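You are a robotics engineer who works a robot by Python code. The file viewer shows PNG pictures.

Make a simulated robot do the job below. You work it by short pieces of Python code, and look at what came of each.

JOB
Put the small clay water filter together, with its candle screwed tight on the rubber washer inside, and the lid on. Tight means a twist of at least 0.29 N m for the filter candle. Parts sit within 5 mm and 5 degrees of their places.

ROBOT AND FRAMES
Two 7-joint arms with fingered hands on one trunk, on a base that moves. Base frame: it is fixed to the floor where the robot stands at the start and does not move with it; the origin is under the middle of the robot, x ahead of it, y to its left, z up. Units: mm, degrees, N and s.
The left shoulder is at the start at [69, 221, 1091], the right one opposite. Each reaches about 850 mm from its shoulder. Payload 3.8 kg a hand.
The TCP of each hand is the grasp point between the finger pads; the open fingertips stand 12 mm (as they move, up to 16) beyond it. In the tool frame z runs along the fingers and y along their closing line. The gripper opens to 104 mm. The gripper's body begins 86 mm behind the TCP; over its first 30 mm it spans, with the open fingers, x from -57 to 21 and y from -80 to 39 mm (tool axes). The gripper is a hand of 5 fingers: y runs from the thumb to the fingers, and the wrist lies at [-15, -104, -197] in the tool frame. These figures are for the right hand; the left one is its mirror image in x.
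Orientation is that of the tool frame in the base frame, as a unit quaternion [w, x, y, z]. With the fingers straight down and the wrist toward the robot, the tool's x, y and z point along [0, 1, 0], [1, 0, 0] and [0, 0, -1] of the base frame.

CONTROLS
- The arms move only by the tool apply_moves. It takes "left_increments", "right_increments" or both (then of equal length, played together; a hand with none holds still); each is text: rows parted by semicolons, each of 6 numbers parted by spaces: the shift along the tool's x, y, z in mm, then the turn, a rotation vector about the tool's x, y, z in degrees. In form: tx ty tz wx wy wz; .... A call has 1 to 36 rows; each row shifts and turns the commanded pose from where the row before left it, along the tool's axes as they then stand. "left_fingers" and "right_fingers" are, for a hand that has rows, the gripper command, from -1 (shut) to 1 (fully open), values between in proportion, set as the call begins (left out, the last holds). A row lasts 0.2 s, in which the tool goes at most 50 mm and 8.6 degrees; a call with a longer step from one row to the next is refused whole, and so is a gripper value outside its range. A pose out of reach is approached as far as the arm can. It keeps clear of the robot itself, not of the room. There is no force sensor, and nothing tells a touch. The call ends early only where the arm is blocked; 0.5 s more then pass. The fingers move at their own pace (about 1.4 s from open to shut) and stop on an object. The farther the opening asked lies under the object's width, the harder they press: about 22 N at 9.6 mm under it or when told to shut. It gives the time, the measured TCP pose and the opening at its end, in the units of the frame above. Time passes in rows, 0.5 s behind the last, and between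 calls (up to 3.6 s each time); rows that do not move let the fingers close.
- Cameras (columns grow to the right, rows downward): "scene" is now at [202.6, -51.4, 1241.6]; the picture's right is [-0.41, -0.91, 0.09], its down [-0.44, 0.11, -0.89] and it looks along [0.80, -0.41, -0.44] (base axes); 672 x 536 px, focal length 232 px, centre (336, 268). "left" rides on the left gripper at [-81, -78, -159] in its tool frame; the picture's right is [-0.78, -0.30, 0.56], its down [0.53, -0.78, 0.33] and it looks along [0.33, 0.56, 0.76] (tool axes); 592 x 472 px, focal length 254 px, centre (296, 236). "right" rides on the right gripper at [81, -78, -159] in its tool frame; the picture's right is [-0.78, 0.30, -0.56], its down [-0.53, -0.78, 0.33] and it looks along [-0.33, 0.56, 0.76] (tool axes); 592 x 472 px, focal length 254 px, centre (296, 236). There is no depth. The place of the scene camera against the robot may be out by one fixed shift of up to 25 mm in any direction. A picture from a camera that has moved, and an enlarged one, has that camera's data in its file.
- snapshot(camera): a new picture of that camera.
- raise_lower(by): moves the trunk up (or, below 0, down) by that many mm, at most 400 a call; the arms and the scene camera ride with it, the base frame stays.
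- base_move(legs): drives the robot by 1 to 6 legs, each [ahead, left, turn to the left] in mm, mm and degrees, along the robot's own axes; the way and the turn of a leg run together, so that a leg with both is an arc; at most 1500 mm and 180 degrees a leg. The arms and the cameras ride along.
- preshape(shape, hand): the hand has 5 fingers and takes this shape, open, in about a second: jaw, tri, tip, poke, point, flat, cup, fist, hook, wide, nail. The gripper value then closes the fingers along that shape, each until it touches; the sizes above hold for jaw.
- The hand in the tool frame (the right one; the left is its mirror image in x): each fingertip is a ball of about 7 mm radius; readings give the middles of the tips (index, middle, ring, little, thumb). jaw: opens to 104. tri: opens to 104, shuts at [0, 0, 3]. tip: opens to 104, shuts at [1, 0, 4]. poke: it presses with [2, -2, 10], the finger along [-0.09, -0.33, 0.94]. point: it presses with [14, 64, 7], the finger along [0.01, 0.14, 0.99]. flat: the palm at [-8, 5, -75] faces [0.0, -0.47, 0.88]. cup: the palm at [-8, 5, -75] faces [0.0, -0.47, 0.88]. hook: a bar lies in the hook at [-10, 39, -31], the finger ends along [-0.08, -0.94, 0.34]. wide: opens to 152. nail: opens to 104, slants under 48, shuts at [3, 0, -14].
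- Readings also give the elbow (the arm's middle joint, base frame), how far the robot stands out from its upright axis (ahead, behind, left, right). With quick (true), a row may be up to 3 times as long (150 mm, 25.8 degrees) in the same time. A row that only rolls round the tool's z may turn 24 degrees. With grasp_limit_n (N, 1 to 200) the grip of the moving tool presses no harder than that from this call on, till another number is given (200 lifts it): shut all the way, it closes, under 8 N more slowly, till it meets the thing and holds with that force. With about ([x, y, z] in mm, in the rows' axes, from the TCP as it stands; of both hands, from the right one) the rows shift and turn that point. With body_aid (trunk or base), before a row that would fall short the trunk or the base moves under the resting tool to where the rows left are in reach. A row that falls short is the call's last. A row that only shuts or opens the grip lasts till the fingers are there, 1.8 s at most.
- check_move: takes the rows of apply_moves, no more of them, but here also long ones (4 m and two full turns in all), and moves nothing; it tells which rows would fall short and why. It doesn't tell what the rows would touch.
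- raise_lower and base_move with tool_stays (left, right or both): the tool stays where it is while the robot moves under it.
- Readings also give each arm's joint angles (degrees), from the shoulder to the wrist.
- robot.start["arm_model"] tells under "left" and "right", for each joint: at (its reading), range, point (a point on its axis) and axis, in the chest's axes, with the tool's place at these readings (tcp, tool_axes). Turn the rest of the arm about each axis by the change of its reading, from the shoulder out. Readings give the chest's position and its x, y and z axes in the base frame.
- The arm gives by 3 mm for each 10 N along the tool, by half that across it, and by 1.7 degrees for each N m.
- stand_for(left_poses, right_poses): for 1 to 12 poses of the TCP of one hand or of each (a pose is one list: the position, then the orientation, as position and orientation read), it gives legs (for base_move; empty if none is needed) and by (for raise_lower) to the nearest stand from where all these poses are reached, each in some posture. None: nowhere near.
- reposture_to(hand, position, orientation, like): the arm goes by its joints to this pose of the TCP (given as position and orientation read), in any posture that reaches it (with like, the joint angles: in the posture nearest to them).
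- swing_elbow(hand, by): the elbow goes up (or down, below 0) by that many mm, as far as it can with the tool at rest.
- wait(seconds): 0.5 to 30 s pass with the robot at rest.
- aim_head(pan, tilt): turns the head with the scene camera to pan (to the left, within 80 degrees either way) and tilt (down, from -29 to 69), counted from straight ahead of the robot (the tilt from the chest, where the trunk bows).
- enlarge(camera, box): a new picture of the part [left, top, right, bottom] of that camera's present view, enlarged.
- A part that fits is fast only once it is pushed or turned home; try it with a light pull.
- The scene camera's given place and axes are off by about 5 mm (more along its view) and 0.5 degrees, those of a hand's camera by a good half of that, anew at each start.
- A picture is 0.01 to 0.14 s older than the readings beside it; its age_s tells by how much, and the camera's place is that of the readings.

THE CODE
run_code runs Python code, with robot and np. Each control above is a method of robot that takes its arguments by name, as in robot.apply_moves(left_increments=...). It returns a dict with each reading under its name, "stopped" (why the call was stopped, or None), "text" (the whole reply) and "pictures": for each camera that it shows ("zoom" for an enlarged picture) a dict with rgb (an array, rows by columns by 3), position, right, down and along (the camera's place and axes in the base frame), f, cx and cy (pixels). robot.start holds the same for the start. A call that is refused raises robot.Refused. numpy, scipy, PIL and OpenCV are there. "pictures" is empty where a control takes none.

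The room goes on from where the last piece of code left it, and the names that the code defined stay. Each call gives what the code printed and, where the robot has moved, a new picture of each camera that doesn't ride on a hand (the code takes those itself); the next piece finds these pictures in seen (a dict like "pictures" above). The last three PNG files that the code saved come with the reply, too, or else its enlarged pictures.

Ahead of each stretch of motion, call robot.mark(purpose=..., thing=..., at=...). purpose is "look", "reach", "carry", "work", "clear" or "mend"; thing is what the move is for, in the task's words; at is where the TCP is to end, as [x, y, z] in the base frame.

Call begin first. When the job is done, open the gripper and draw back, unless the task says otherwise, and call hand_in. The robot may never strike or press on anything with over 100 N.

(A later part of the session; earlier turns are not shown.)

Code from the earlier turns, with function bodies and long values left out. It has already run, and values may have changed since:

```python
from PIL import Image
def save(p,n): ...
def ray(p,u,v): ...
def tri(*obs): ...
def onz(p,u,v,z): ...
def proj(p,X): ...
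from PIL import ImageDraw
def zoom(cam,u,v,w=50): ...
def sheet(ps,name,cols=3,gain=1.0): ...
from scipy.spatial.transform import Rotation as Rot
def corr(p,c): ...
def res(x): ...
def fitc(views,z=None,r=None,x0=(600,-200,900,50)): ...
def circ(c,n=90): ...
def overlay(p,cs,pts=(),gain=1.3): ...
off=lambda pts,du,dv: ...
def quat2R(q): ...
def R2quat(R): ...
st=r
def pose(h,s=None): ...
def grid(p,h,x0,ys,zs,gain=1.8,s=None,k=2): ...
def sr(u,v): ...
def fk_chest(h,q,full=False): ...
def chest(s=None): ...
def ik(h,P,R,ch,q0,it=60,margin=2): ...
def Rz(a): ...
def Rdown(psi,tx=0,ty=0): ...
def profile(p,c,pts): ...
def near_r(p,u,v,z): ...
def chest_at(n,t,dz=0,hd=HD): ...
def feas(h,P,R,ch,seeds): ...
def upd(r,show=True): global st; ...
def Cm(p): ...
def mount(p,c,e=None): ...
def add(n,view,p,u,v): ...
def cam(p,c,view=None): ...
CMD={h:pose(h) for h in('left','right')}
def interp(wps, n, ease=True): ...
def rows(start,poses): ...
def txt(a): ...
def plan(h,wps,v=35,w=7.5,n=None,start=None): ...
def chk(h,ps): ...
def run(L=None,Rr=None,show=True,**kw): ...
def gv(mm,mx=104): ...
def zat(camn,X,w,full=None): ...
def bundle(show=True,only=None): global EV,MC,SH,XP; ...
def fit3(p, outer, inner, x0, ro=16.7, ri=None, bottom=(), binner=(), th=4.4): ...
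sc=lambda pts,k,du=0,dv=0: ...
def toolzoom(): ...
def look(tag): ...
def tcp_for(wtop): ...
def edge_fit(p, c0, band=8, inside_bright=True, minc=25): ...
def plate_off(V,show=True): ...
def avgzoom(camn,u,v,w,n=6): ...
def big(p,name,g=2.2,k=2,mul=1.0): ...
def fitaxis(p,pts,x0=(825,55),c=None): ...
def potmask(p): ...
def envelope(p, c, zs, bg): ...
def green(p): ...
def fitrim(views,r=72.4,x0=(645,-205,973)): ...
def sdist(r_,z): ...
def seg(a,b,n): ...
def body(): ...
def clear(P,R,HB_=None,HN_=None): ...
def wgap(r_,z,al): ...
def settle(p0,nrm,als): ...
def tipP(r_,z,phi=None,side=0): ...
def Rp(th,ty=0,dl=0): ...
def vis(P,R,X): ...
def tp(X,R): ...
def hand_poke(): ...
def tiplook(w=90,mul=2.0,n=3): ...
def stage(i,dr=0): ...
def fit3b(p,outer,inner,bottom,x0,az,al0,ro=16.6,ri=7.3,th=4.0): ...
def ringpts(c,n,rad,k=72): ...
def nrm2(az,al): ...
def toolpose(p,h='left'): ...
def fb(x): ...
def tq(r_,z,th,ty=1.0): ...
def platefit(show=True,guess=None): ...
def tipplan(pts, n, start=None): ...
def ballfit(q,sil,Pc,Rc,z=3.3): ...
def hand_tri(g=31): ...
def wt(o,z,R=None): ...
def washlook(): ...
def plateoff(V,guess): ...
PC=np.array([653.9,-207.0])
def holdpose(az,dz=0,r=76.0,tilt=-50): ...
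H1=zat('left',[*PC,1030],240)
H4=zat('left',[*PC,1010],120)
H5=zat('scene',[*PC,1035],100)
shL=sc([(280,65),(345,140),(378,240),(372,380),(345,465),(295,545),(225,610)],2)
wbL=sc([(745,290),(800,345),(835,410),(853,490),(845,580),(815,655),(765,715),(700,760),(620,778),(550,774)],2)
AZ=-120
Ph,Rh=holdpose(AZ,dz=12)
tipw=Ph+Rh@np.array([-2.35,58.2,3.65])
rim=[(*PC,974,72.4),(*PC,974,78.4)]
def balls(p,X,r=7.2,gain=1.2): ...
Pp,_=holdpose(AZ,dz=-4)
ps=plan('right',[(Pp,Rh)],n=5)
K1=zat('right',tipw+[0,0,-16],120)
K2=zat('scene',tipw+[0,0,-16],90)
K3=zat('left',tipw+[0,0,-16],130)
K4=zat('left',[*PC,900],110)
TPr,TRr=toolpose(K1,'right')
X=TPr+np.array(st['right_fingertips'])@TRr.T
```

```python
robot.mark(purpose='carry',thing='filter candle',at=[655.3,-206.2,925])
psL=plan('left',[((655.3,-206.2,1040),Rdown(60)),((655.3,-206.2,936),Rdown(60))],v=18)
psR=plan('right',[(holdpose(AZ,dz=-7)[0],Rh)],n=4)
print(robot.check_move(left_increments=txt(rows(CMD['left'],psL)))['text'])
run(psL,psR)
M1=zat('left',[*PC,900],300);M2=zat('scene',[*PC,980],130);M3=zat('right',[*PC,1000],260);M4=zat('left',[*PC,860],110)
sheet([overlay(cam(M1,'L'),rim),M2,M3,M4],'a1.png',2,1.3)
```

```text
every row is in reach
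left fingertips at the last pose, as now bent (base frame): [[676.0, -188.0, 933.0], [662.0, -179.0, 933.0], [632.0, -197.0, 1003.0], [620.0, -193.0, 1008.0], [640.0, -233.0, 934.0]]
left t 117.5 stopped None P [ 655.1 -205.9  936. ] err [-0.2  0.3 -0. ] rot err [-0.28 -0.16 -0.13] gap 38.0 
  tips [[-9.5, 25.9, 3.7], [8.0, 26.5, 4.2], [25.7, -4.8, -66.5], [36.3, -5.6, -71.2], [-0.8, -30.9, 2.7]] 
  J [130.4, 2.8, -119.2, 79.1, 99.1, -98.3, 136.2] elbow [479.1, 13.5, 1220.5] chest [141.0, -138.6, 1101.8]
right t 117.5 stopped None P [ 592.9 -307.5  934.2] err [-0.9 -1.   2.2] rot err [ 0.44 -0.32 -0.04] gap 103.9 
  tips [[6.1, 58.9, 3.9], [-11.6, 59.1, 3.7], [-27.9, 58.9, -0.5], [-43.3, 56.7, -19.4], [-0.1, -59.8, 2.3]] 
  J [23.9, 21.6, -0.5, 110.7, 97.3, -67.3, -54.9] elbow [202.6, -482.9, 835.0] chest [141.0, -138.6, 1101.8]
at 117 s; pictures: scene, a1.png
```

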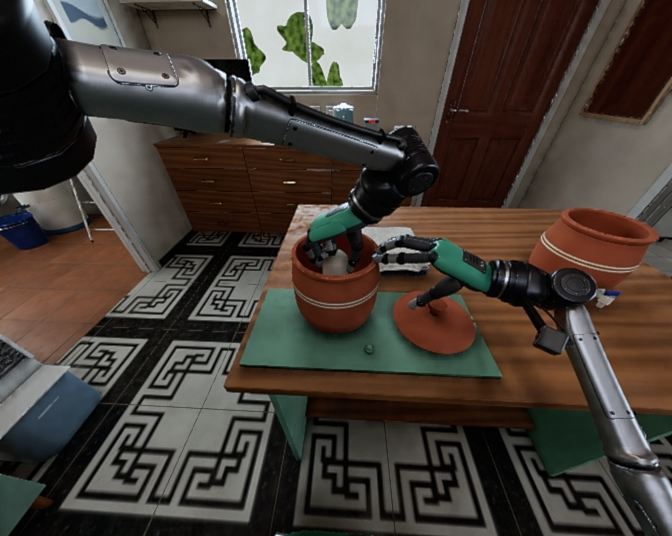

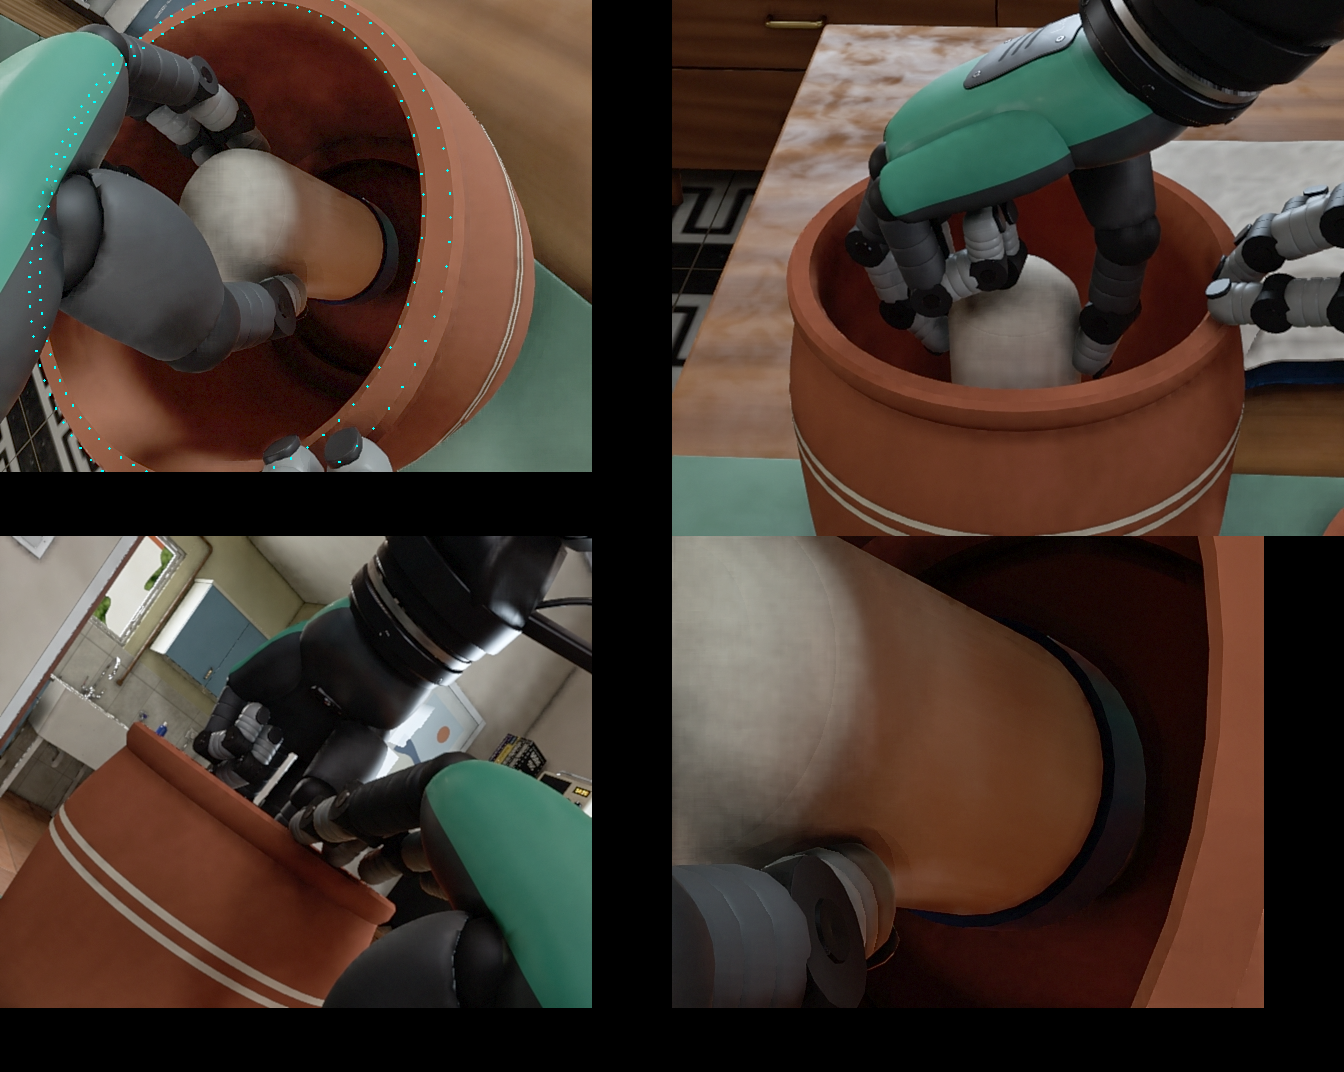

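```python
M5=zat('left',[*PC,925],340);big(M5,'a1.png',1.3,2)
u,v=proj(robot.snapshot(camera='left')['pictures']['left'],[*PC,850])[0]
M6=avgzoom('left',u,v,110,5);big(M6,'a2.png',2.2,2,1.3)
```

```text
at 117 s; pictures: a1.png, a2.png
```

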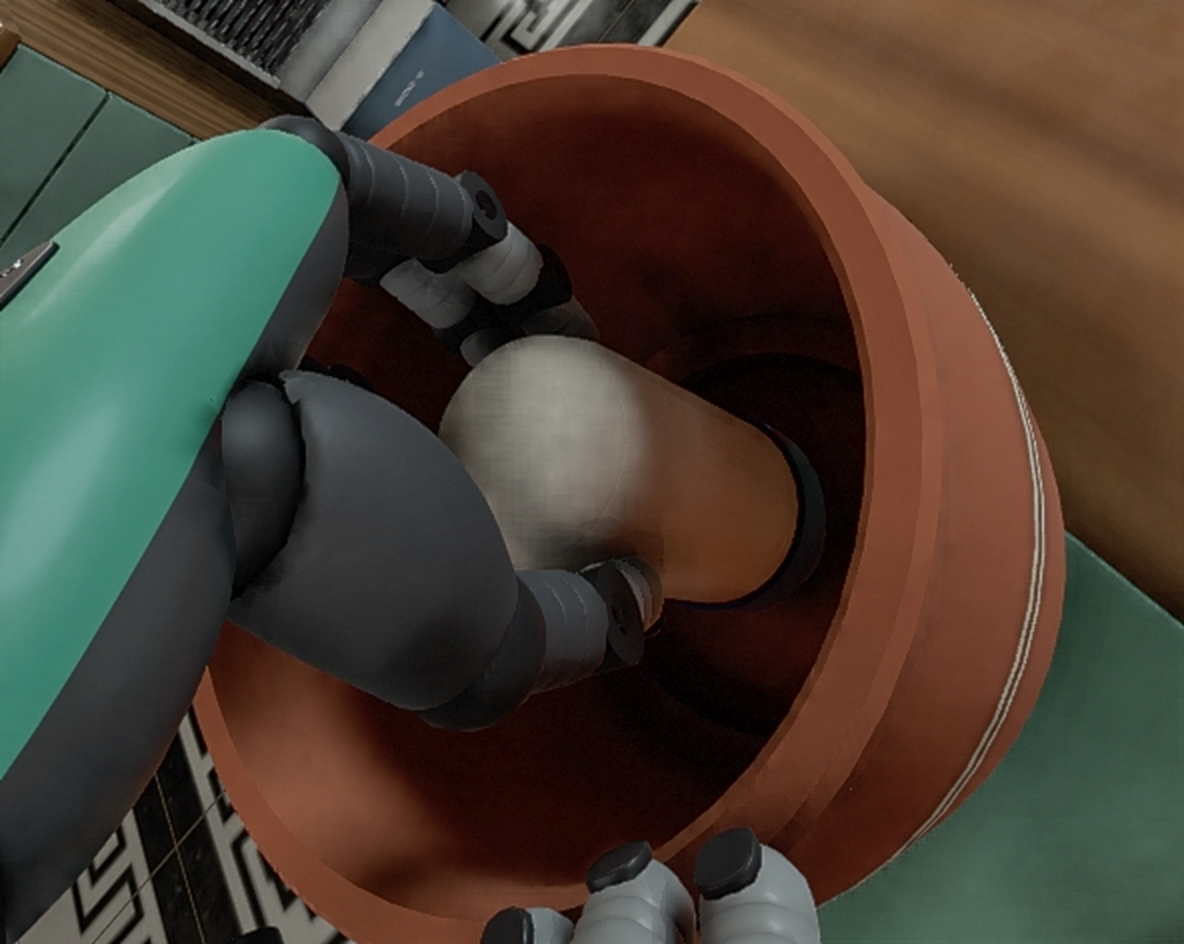

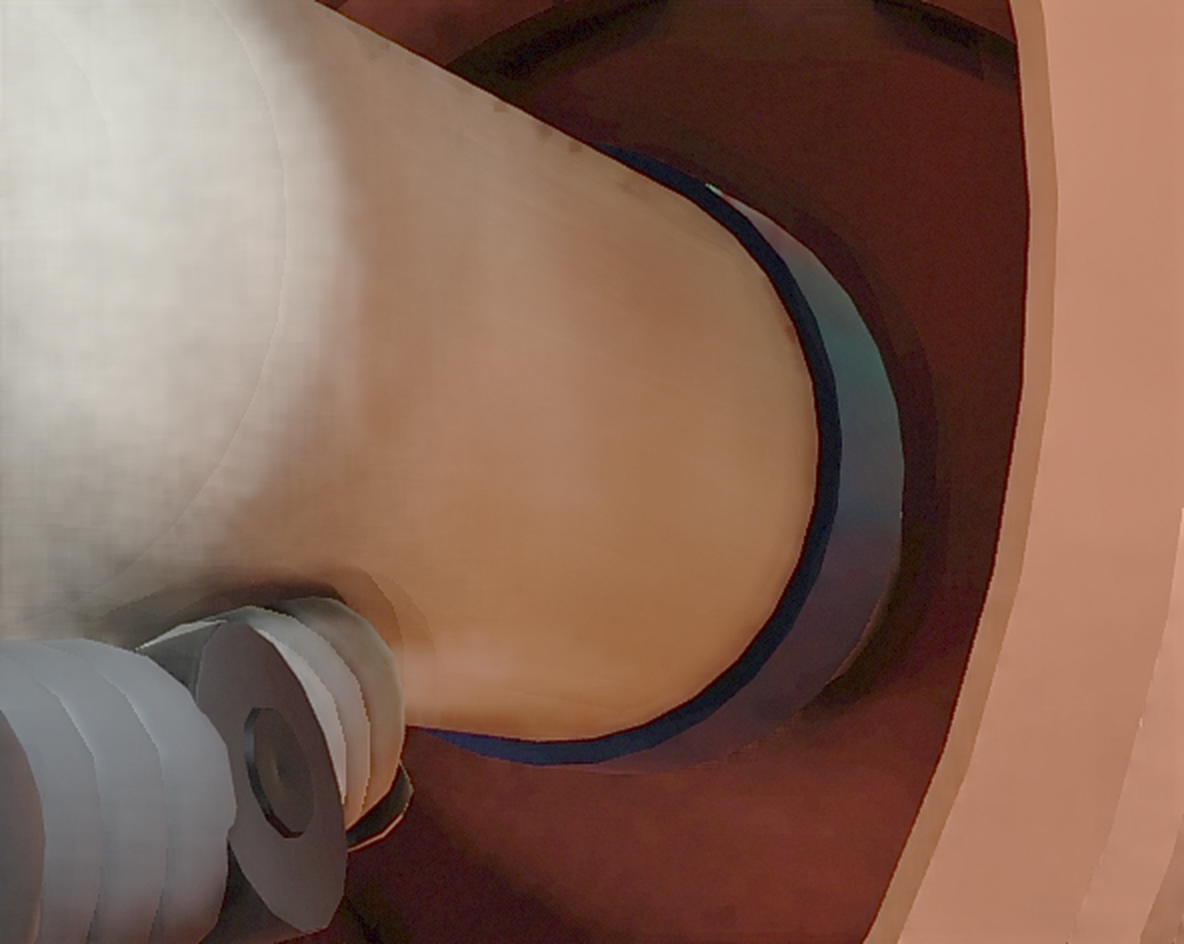

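```python
c5=cam(M5,'L');c6=cam(M6,'L');TP,TR=toolpose(M5);print(TP.round(1))
inn=sc([(420,122),(500,88),(590,74),(680,91),(760,140),(825,225),(865,340),(876,450),(862,570),(825,680),(770,765),(215,690),(245,790),(300,855),(370,900),(450,917)],2)
out=sc([(500,64),(600,44),(700,65),(790,125),(860,215),(905,330),(923,450),(910,590),(870,700),(820,780)],2)
print('rim in',fitc([(c5,inn)],r=72.4,x0=(*PC,974,72.4)),fitc([(c5,inn)],z=973,x0=(*PC,974,72.4)))
print('rim out',fitc([(c5,out)],r=78.4,x0=(*PC,974,72.4)))
wb=sc([(690,200),(750,255),(795,330),(816,410),(812,510),(790,585),(745,652),(690,700),(620,732),(540,741),(470,736)],2)
bb=sc([(760,215),(820,265),(865,325),(895,400),(904,470),(898,560),(870,630),(830,685)],2)
for z in(863,865,867):print('wb',fitc([(c6,wb)],z=z,x0=(*PC,865,25)))
for z in(847,849,851):print('bb',fitc([(c6,bb)],z=z,x0=(*PC,865,25)))
# same-camera comparison with the earlier picture, in the tool frame
for nm,p,pts in(('H4',H4,wbL),('M6',M6,wb)):
    c=cam(p,'L');TP_,TR_=toolpose(p);f=fitc([(c,pts)],z=TP_[2]-71,x0=(*PC,865,25));print(nm,(TR_.T@(f[0][:3]-TP_)).round(2),f[0][3])
```

```text
[ 656.6 -205.5  938.1]
rim in (array([ 654.7, -207.8,  974.7,   72.4]), np.float64(1.31)) (array([ 654.2, -206.5,  973. ,   73.4]), np.float64(1.34))
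rim out (array([ 653.8, -208.1,  975.8,   78.4]), np.float64(0.64))
wb (array([ 656.1, -204.3,  863. ,   25.8]), np.float64(0.33))
wb (array([ 656.4, -205.2,  865. ,   25.5]), np.float64(0.32))
wb (array([ 656.7, -206.1,  867. ,   25.3]), np.float64(0.32))
bb (array([ 656.2, -204.9,  847. ,   27.7]), np.float64(0.19))
bb (array([ 656.4, -205.8,  849. ,   27.5]), np.float64(0.19))
bb (array([ 656.7, -206.6,  851. ,   27.2]), np.float64(0.19))
H4 [ 1.37 -0.29 70.98] 25.1
M6 [-0.11 -0.37 70.96] 25.3
at 117 s; pictures: none, as the robot has not moved
```

```python
big(H1,'a1.png',1.6,2)
c1=cam(H1,'L')
im=overlay(cam(M5,'L'),[(654.3,-207.9,975,72.4),(654.3,-207.9,975,78.4)],gain=2.2);big(im,'a2.png',1,2)
```

```text
at 117 s; pictures: a1.png, a2.png
```

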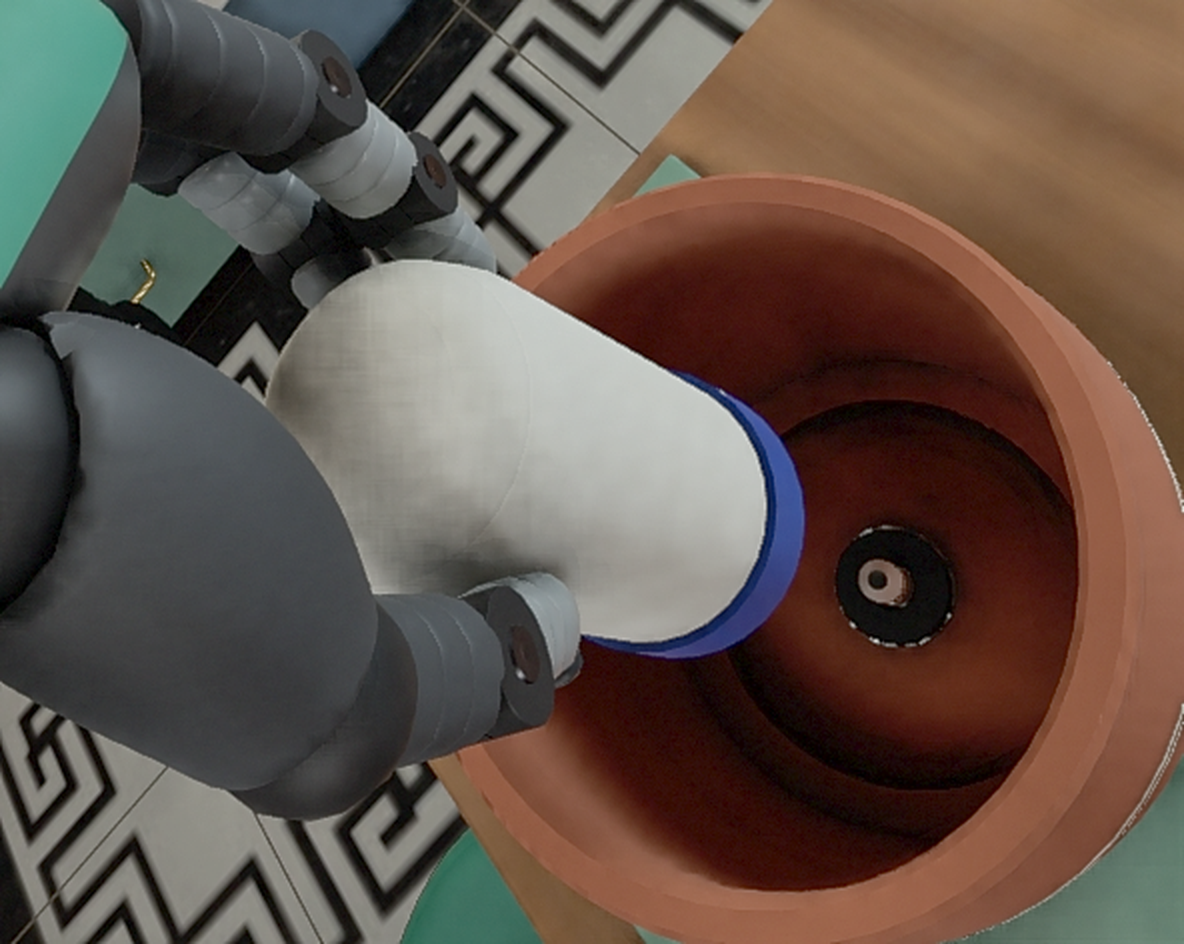

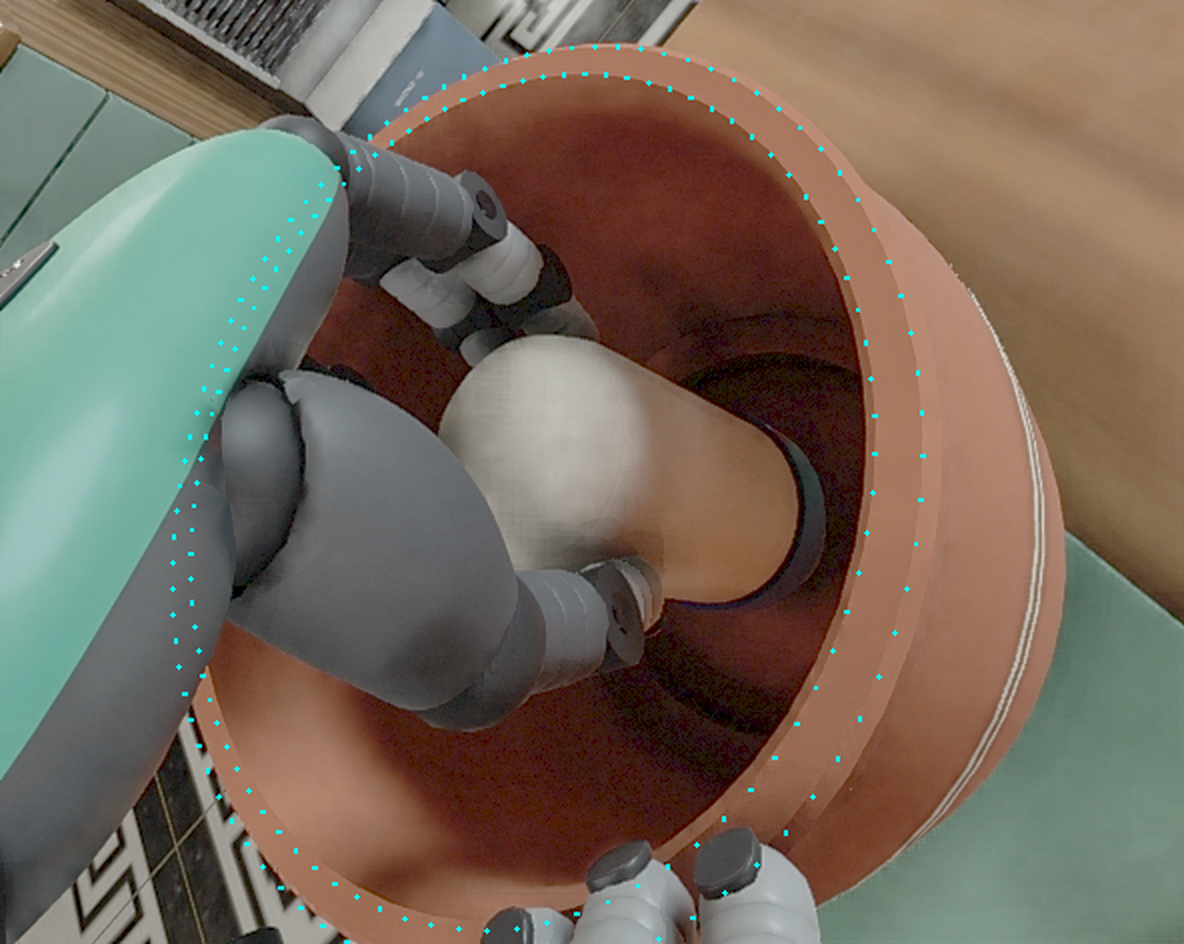

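```python
r1=sc([(790,432),(830,410),(890,400),(960,412),(1020,450),(1065,500),(730,660),(760,712),(820,762),(880,785),(940,789),(1000,777)],2)
r5=sc([(690,378),(730,360),(780,353),(830,362),(860,375),(640,660),(680,700),(720,722),(765,734)],2)
for z in(820,824,828):
    f1=fitc([(c1,r1)],z=z,x0=(*PC,z,55));print(z,'H1',f1,'M5',fitc([(c5,r5)],z=z+1,x0=(*PC,z,55)),fitc([(c5,r5)],z=z+1,r=f1[0][3],x0=(*PC,z,55)))
print('stub',onz(c1,877/2,580/2,841).round(1))
print('rim',fitc([(c1,sc([(560,268),(640,222),(740,202),(840,215),(930,262),(1010,345),(1065,450),(1086,560),(1070,680),(1025,780),(950,860),(860,900),(760,908),(660,888),(570,838),(500,765)],2))],r=72.4,x0=(*PC,974,72)))
```

```text
820 H1 (array([ 653.4, -203.7,  820. ,   57.6]), np.float64(0.57)) M5 (array([ 654.5, -205. ,  821. ,   57.6]), np.float64(0.37)) (array([ 654.5, -205.1,  821. ,   57.6]), np.float64(0.34))
824 H1 (array([ 653.7, -204.7,  824. ,   57.1]), np.float64(0.56)) M5 (array([ 655. , -206.5,  825. ,   56.7]), np.float64(0.36)) (array([ 655.1, -206.9,  825. ,   57.1]), np.float64(0.74))
828 H1 (array([ 654. , -205.7,  828. ,   56.5]), np.float64(0.55)) M5 (array([ 655.4, -208.1,  829. ,   55.9]), np.float64(0.35)) (array([ 655.6, -208.7,  829. ,   56.5]), np.float64(1.06))
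stub [ 654.  -205.1  841. ]
rim (array([ 654. , -205.7,  973.8,   72.4]), np.float64(1.36))
at 117 s; pictures: none, as the robot has not moved
```

```python
CX=np.array([653.6,-207.0])
robot.mark(purpose='carry',thing='filter candle',at=[*CX,923])
ps=plan('left',[((*CX,932),Rdown(60)),((*CX,923),Rdown(60))],n=5);run(ps)
def candle_in_tool(show=True):
    full=robot.snapshot(camera='left')['pictures']['left'];TP,TR=toolpose(full)
    u,v=proj(full,TP+TR@[0,0,75])[0];p=avgzoom('left',u,v,120,4);print('pic TCP',toolpose(p)[0].round(1));return p
N1=candle_in_tool();big(N1,'a1.png',2.2,2,1.3)
```

```text
left t 118.9 stopped None P [ 654.1 -207.2  925.3] err [ 0.5 -0.2  2.3] rot err [-0.25 -0.05 -0.13] gap 38.1 
  tips [[-9.0, 26.7, 4.5], [9.2, 26.9, 3.8], [25.7, -4.8, -66.5], [36.3, -5.6, -71.2], [-1.4, -29.5, 3.0]] 
  J [129.1, 2.6, -119.6, 79.7, 98.4, -97.5, 137.4] elbow [480.7, 9.0, 1213.4] chest [140.8, -138.7, 1101.8]
pic TCP [ 653.9 -205.1  924.6]
at 119 s; pictures: scene, a1.png
```

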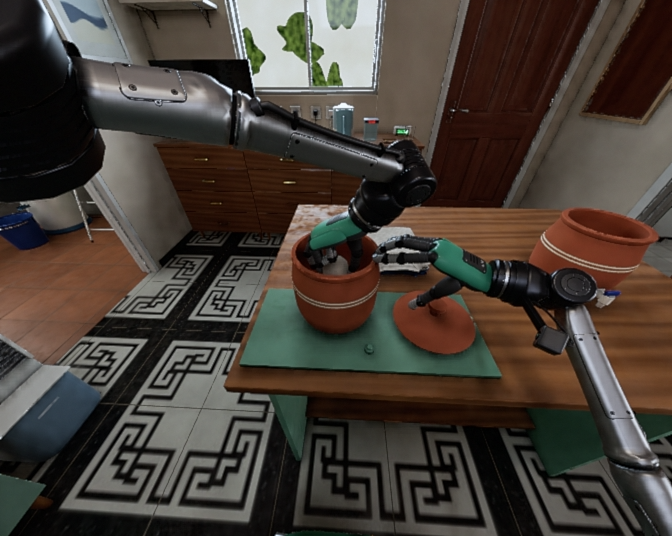

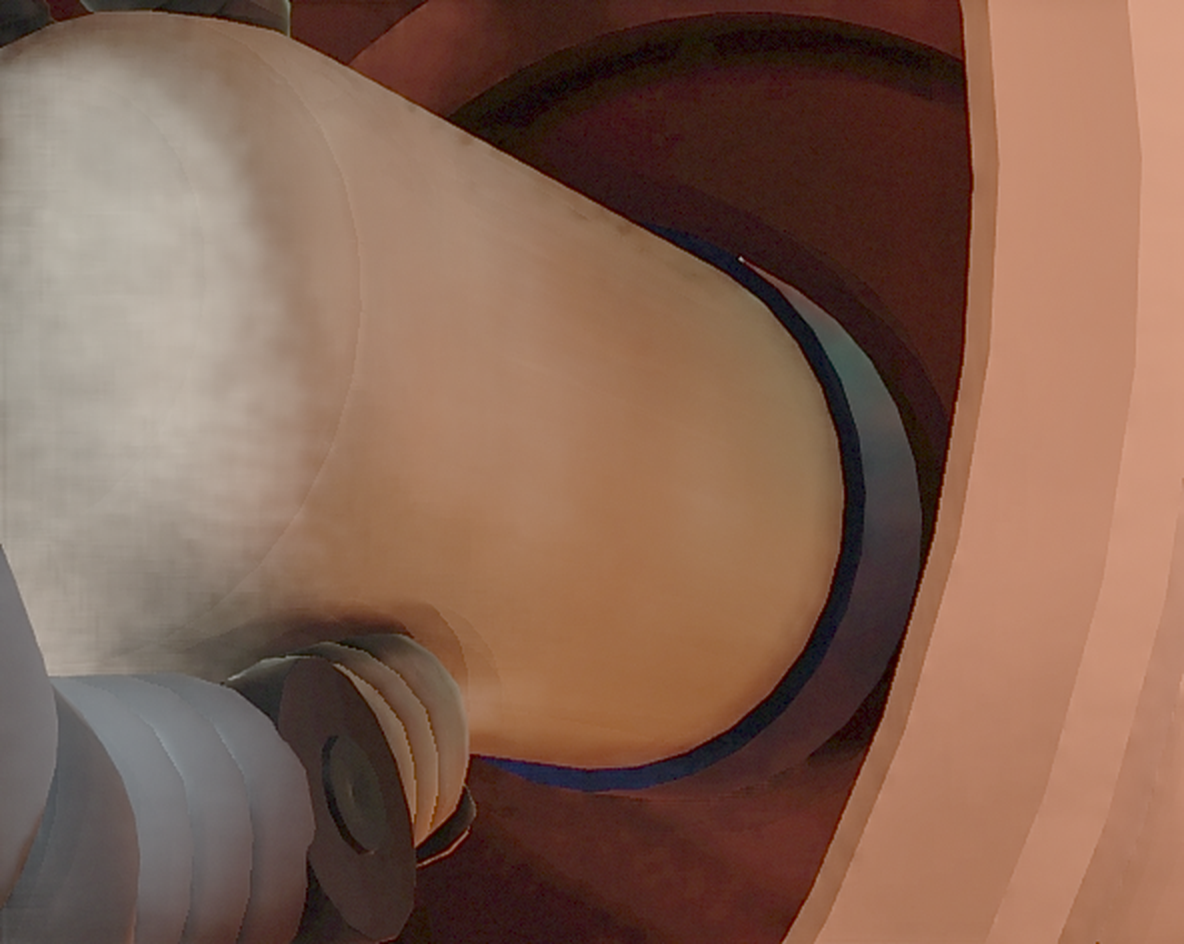

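```python
def intool(p,pts,r,z0):
    c=cam(p,'L');TP_,TR_=toolpose(p);f=fitc([(c,pts)],r=r,x0=(*TP_[:2],TP_[2]-z0,r));g=fitc([(c,pts)],z=TP_[2]-z0,x0=(*TP_[:2],TP_[2]-z0,r))
    return (TR_.T@(f[0][:3]-TP_)).round(2),(TR_.T@(g[0][:3]-TP_)).round(2),g[0],f[1]
wbN=sc([(735,280),(790,338),(825,400),(843,480),(838,570),(808,645),(760,707),(695,750),(615,770),(545,766)],2)
shN=sc([(270,55),(330,135),(358,240),(356,370),(330,460),(280,540),(215,605)],2)
print('H4',intool(H4,wbL,25.2,71),intool(H4,shL,22.4,-15.5))
print('M6',intool(M6,wb,25.2,71))
print('N1',intool(N1,wbN,25.2,71),intool(N1,shN,22.4,-15.5))
cN=cam(N1,'L');print(fitc([(cN,sc([(450,112),(520,68),(600,37),(700,15),(800,13),(900,32),(960,56)],2))],z=824,r=57.1,x0=(*PC,824,57)))
def nrm(p,pts):return np.array([((u-p['cx'])/p['f'],(v-p['cy'])/p['f']) for u,v in pts])*254
print(nrm(H4,[(853/2,490/2),(620/2,778/2),(378/2,240/2),(150/2,12/2)]).round(2),nrm(N1,[(843/2,490/2),(615/2,770/2),(361/2,290/2),(150/2,11/2)]).round(2))
```

```text
H4 (array([ 1.71,  0.1 , 72.18]), array([ 1.37, -0.29, 70.98]), array([ 652.6, -205.8, 1008.4,   25.1]), np.float64(0.16)) (array([  0.61,   0.02, -13.02]), array([ -0.82,  -1.24, -15.51]), array([ 653.9, -207.5, 1094.9,   22. ]), np.float64(0.08))
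M6 (array([-0.4 , -0.67, 69.96]), array([-0.11, -0.37, 70.96]), array([ 656.7, -206.2,  867.1,   25.3]), np.float64(0.32))
N1 (array([ 0.61, -0.2 , 72.23]), array([ 0.18, -0.54, 71.03]), array([ 653.6, -205.7,  853.6,   25.1]), np.float64(0.15)) (array([ -2.81,  -3.48, -21.05]), array([  0.23,  -0.48, -15.47]), array([ 653.4, -205.3,  940.1,   23.3]), np.float64(0.2))
(array([ 654. , -204.5,  824. ,   57.1]), np.float64(0.3))
[[69.37 62.26]
 [45.78 91.42]
 [21.28 36.95]
 [-1.8  13.87]] [[70.43 62.75]
 [47.27 91.19]
 [21.47 42.44]
 [ 0.04 14.1 ]]
at 119 s; pictures: none, as the robot has not moved
```

```python
CX=np.array([653.9,-206.8])
ps=plan('left',[((*CX,918),Rdown(60))],n=3);run(ps)
N2=candle_in_tool();big(N2,'a1.png',2.2,2,1.3)
```

```text
left t 119.7 stopped None P [ 653.3 -207.3  921.7] err [-0.6 -0.5  3.7] rot err [-0.28 -0.16 -0.13] gap 38.1 
  tips [[-9.0, 26.7, 4.5], [10.0, 26.5, 4.3], [25.7, -4.8, -66.5], [36.3, -5.6, -71.2], [-0.7, -31.3, 3.8]] 
  J [128.8, 2.6, -119.7, 79.8, 98.1, -97.2, 137.7] elbow [483.3, 8.2, 1210.9] chest [140.6, -138.6, 1101.9]
pic TCP [ 653.8 -205.7  922.4]
at 120 s; pictures: scene, a1.png
```

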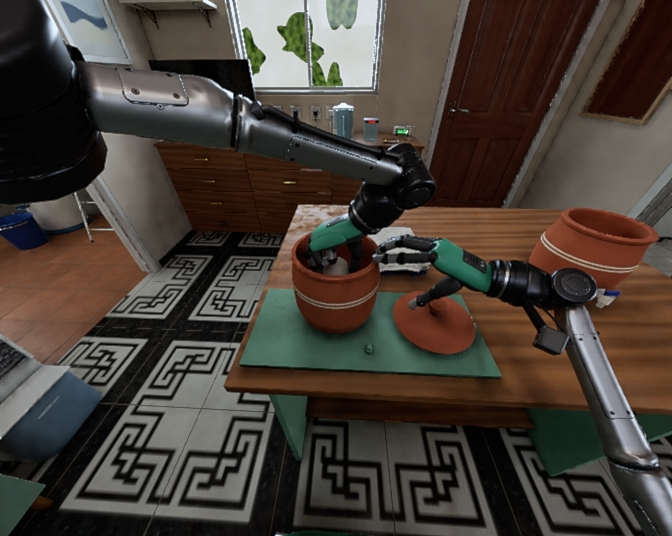

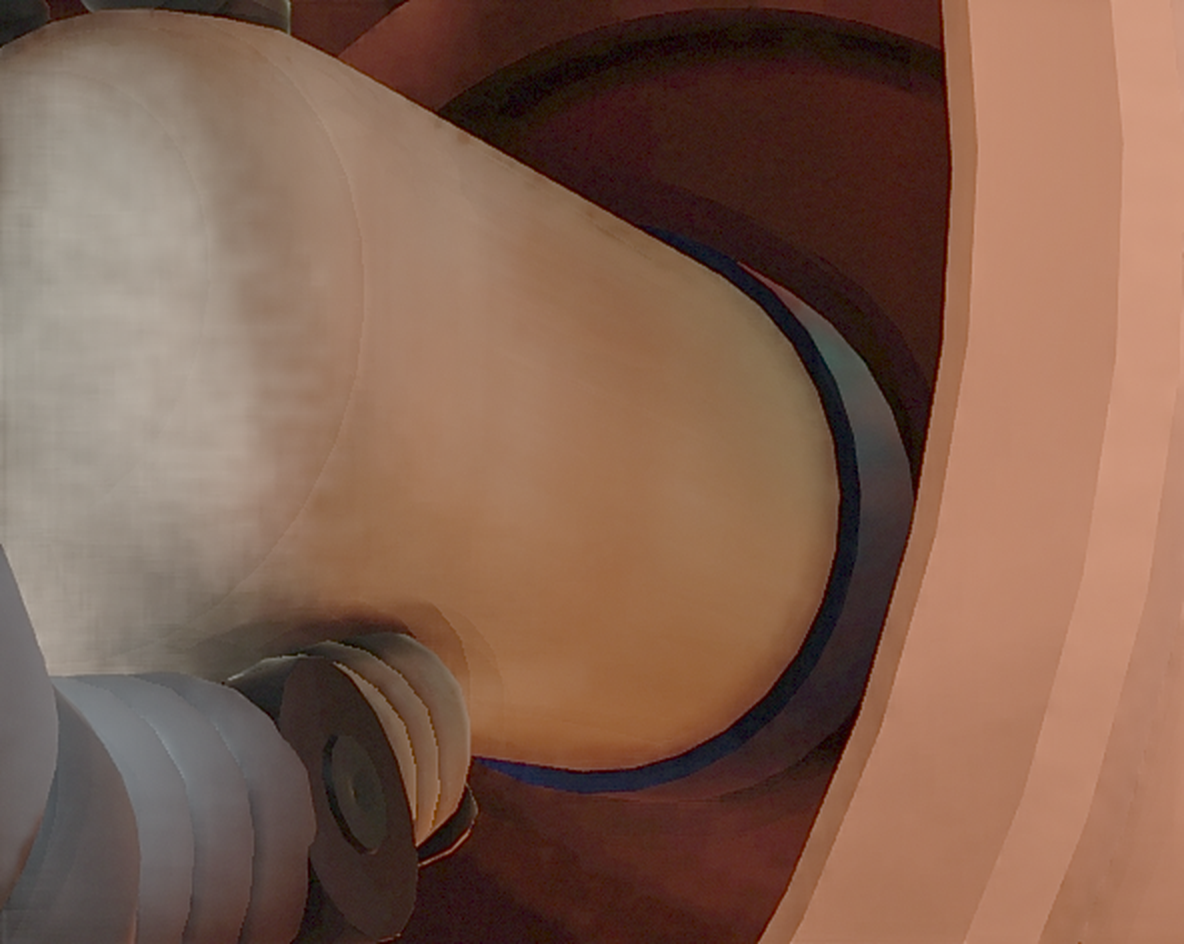

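```python
def arc(a0,a1,z0,z1,step=8.0,c=None):
    c=CX if c is None else c
    n=int(np.ceil(abs(a1-a0)/step))+1;v=np.ones(n);v[0]=v[-1]=.5;u=np.cumsum(v)/v.sum()
    return [(np.r_[c,z0+(z1-z0)*k],Rdown(a0+(a1-a0)*k)) for k in u]
ps=arc(60,-150,918,916.5);chk('left',ps)
robot.mark(purpose='work',thing='screw the filter candle',at=[*CX,918])
run(arc(60,-45,918,917.3))
N3=candle_in_tool();S3=zat('scene',[*PC,950],170);sheet([N3,S3],'a1.png',2,1.8)
print(pose('right')[0])
```

```text
every row is in reach
left fingertips at the last pose, as now bent (base frame): [[626.0, -213.0, 912.0], [636.0, -228.0, 912.0], [670.0, -227.0, 982.0], [678.0, -236.0, 987.0], [680.0, -191.0, 913.0]]
left t 123.1 stopped None P [ 653.  -208.   920.9] err [-0.9 -1.2  3.6] rot err [-0.02 -0.26 -0.08] gap 37.7 
  tips [[-9.0, 26.7, 4.5], [9.2, 26.9, 3.8], [25.7, -4.8, -66.5], [36.3, -5.6, -71.2], [-0.1, -30.2, 2.7]] 
  J [128.7, 36.3, -116.3, 107.2, 83.0, -44.5, 42.5] elbow [477.3, 177.0, 1194.8] chest [142.0, -139.4, 1098.3]
pic TCP [ 654.1 -206.   920.8]
[ 592.  -308.2  935.5]
at 123 s; pictures: scene, a1.png
```

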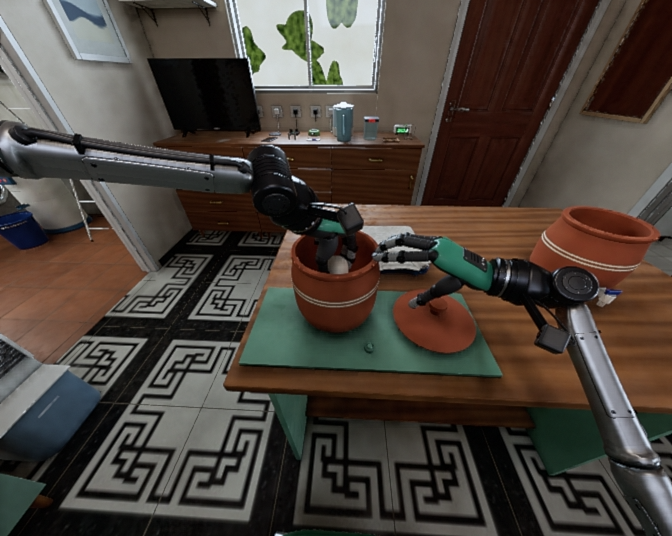

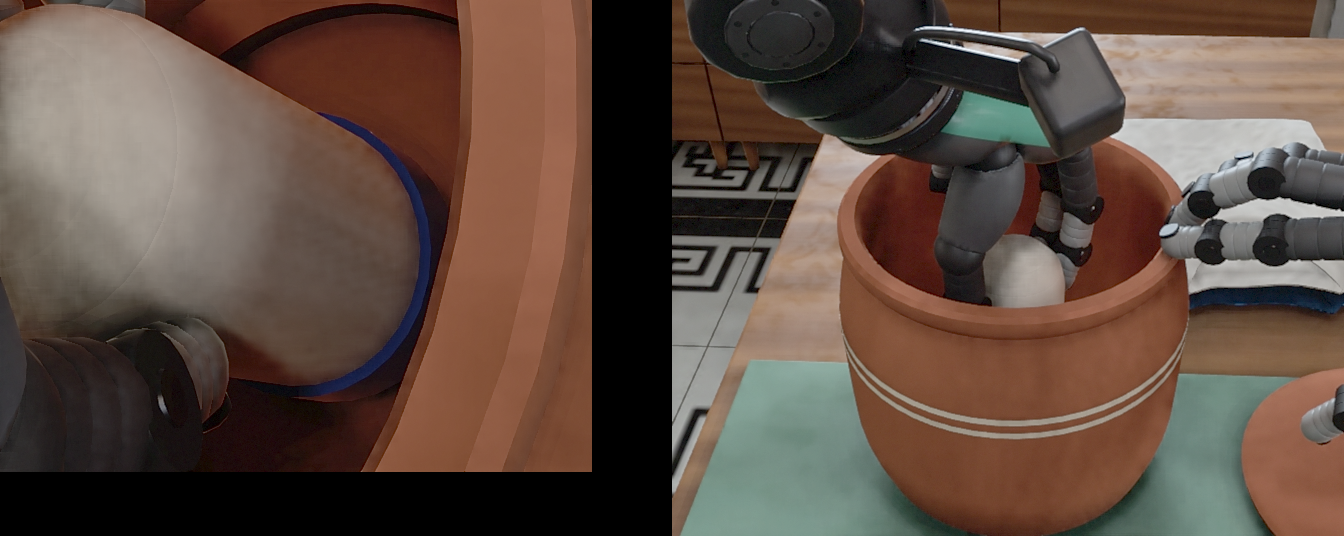

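```python
run(arc(-45,-150,917.3,916.2))
N4=candle_in_tool();S4=zat('scene',[*PC,950],170);sheet([N4,S4],'a1.png',2,1.8)
print(pose('right')[0],st['right_fingertips'])
```

```text
left t 126.5 stopped None P [ 651.8 -206.6  918.8] err [-2.1  0.2  2.6] rot err [-0.35  0.07 -0.1 ] gap 37.7 
  tips [[-9.0, 26.7, 4.5], [8.3, 26.7, 4.1], [25.7, -4.8, -66.5], [36.3, -5.6, -71.2], [-0.1, -30.2, 2.7]] 
  J [104.6, 14.9, -90.9, 53.2, 129.2, -97.5, -98.0] elbow [513.2, 63.6, 1105.6] chest [139.7, -138.0, 1101.3]
pic TCP [ 652.5 -206.2  919.2]
[ 592.1 -308.9  935.2] [[6.1, 57.3, 3.2], [-10.6, 58.2, 3.3], [-27.9, 58.9, -0.5], [-43.3, 56.7, -19.4], [-0.5, -59.8, 2.3]]
at 126 s; pictures: scene, a1.png
```

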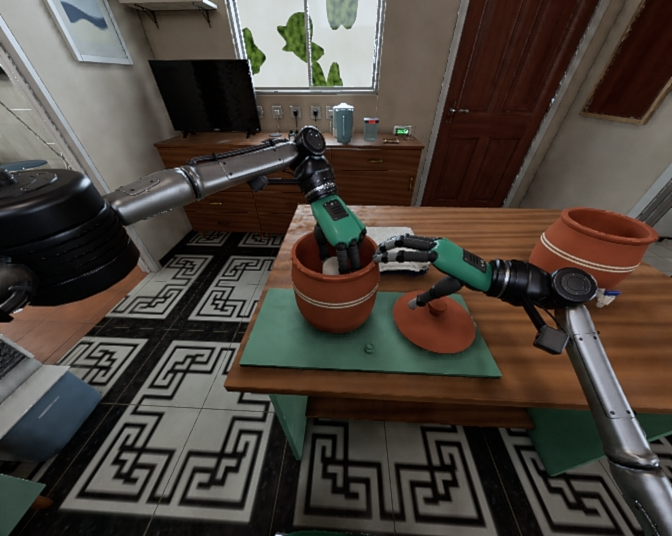

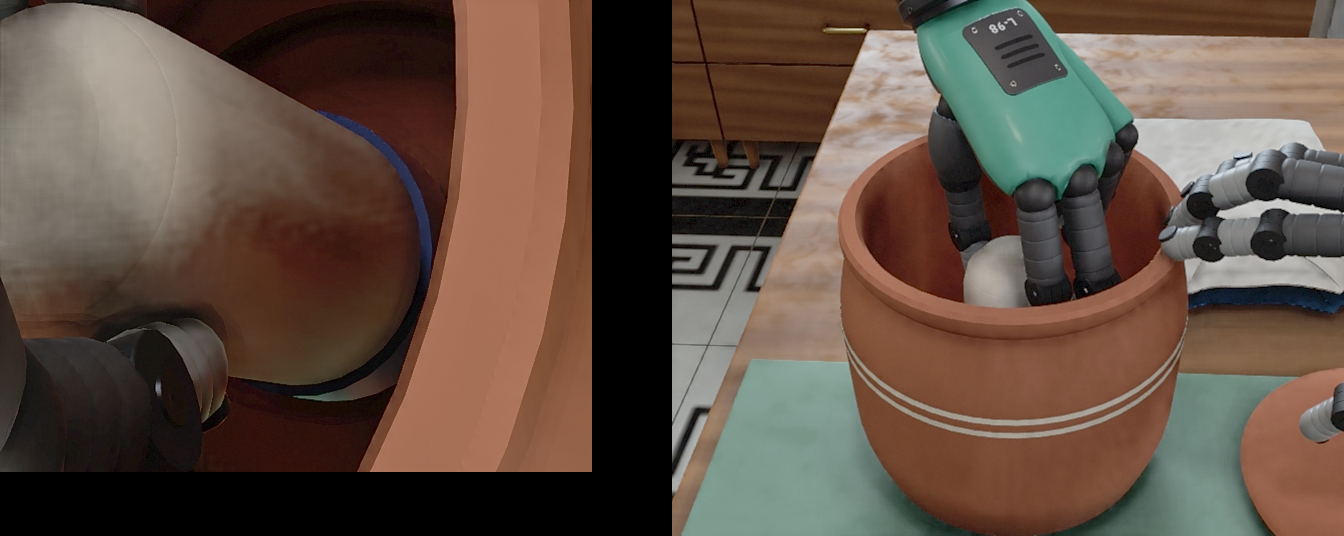

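```python
robot.mark(purpose='work',thing='screw the filter candle',at=[*CX,919])
def back(a0,a1,z,step=12):
    P=np.r_[CX,z];n=int(np.ceil(abs(a1-a0)/step))+2;v=np.ones(n);v[[0,-1]]=.35;v[[1,-2]]=.7;u=np.cumsum(v)/v.sum()
    return [(P,Rdown(a0+(a1-a0)*k)) for k in u]
ps=[CMD['left'],(np.r_[CX,918.5],Rdown(-150))]+back(-150,60,918.5)
run(ps,left_fingers=gv(56))
N5=candle_in_tool();S5=zat('scene',[*PC,950],170);sheet([N5,S5],'a1.png',2,1.8)
```

```text
left t 132.8 stopped None P [ 654.6 -206.5  919.1] err [0.7 0.3 0.6] rot err [-0.06 -0.22 -0.02] gap 56.5 
  tips [[-7.8, 35.1, 4.0], [7.6, 35.9, 4.2], [24.9, -6.6, -56.1], [36.3, -7.8, -62.0], [0.4, -35.8, 2.8]] 
  J [126.7, 3.8, -116.4, 79.7, 94.9, -100.1, 137.9] elbow [488.4, 11.4, 1199.5] chest [142.3, -138.0, 1097.7]
pic TCP [ 654.7 -206.3  918.5]
at 133 s; pictures: scene, a1.png
```

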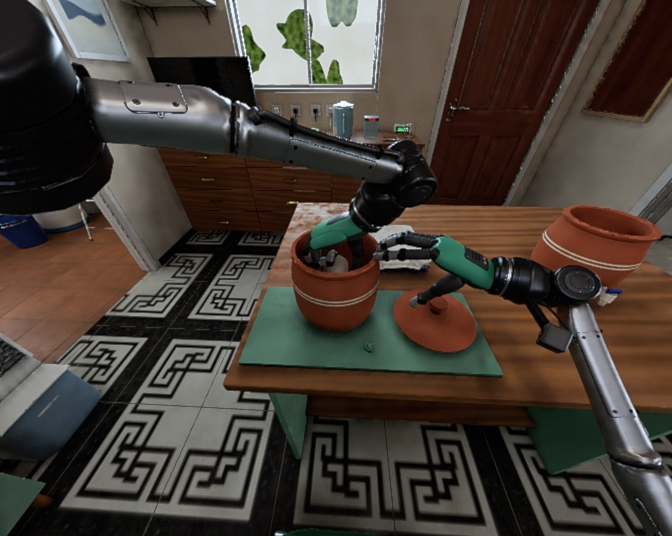

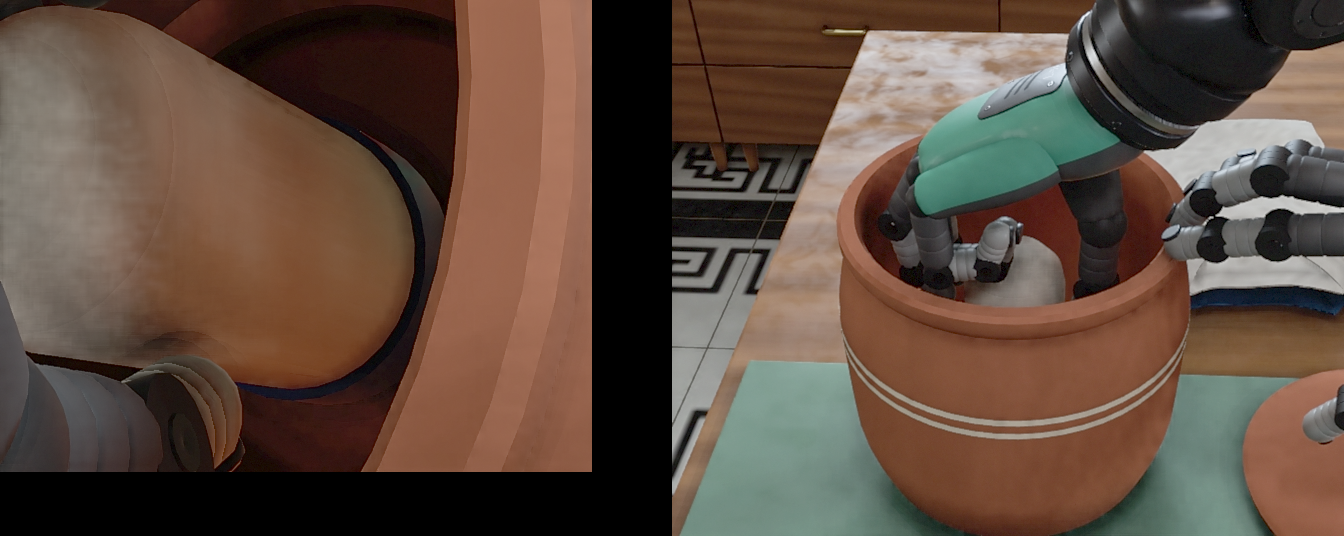

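```python
def lag():
    P,R=pose('left');return np.degrees(Rot.from_matrix(R@CMD['left'][1].T).as_rotvec())[2]
def piclag():
    p=robot.snapshot(camera='left')['pictures']['left'];P,R=toolpose(p);return P.round(1),np.degrees(Rot.from_matrix(R@CMD['left'][1].T).as_rotvec()).round(2)
print(piclag())
psi=60;zc=918.5
run([CMD['left']]+arc(60,5,918.5,917.0),left_fingers=-1);psi=5;zc=917.0;print(lag(),piclag())
while psi>-140 and lag()<0.15:
    a1=max(psi-52,-150);z1=zc-(psi-a1)*0.013
    run(arc(psi,a1,zc,z1));psi,zc=a1,z1;print(psi,lag(),piclag())
N6=candle_in_tool();S6=zat('scene',[*PC,950],170);sheet([N6,S6],'a1.png',2,1.8)
```

```text
(array([ 654.7, -206.3,  918.5]), array([ 0.06, -0.28, -0.06]))
left t 135.4 stopped None P [ 654.8 -207.5  918. ] err [ 0.9 -0.7  1. ] rot err [ 0.17 -0.15  0.11] gap 38.5 
  tips [[-8.6, 25.8, 3.5], [8.8, 27.1, 3.7], [24.9, -5.5, -65.2], [36.3, -6.0, -69.8], [0.0, -31.2, 2.6]] 
  J [130.5, 21.5, -117.0, 104.5, 74.4, -73.2, 101.2] elbow [482.4, 103.5, 1216.6] chest [141.3, -138.3, 1100.5]
0.10579615332005103 (array([ 654.9, -206.8,  918.3]), array([ 0.  , -0.21,  0.01]))
left t 137.2 stopped None P [ 653.2 -207.9  918. ] err [-0.7 -1.1  1.7] rot err [-0.45 -0.42 -0.18] gap 38.4 
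  tips [[-9.0, 27.3, 4.0], [8.8, 27.1, 3.7], [25.3, -5.2, -65.7], [37.1, -5.0, -71.3], [0.7, -30.9, 2.8]] 
  J [126.7, 37.1, -115.2, 106.7, 83.2, -43.9, 39.4] elbow [478.3, 180.3, 1187.8] chest [141.2, -138.3, 1100.0]
-47 -0.18451832707280852 (array([ 653.7, -208. ,  918.6]), array([-0.57, -0.39, -0.07]))
left t 139.3 stopped None P [ 653.7 -207.5  918.2] err [-0.2 -0.7  2.6] rot err [-0.36 -0.2  -0.18] gap 38.1 
  tips [[-9.0, 27.3, 4.0], [8.8, 27.1, 3.7], [25.3, -5.2, -65.7], [37.1, -5.0, -71.3], [0.7, -30.9, 2.8]] 
  J [110.2, 35.4, -97.1, 85.8, 122.4, -59.9, -45.7] elbow [501.2, 167.6, 1120.1] chest [141.2, -139.2, 1095.9]
-99 -0.17525054447253738 (array([ 652.5, -205.6,  919.1]), array([-0.33,  0.  , -0.23]))
left t 141.3 stopped None P [ 652.2 -207.   916.6] err [-1.7 -0.2  1.6] rot err [-0.45  0.13 -0.1 ] gap 38.6 
  tips [[-9.0, 27.3, 4.0], [8.4, 26.6, 4.2], [25.3, -5.2, -65.7], [37.1, -5.0, -71.3], [0.7, -30.9, 2.8]] 
  J [104.2, 14.7, -90.8, 52.7, 129.0, -97.6, -98.3] elbow [514.0, 58.5, 1102.2] chest [139.8, -138.8, 1100.8]
-150 -0.10064602609511901 (array([ 652.5, -206.5,  917.3]), array([-0.4 ,  0.22, -0.12]))
pic TCP [ 652.5 -206.5  917.3]
at 141 s; pictures: scene, a1.png
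```

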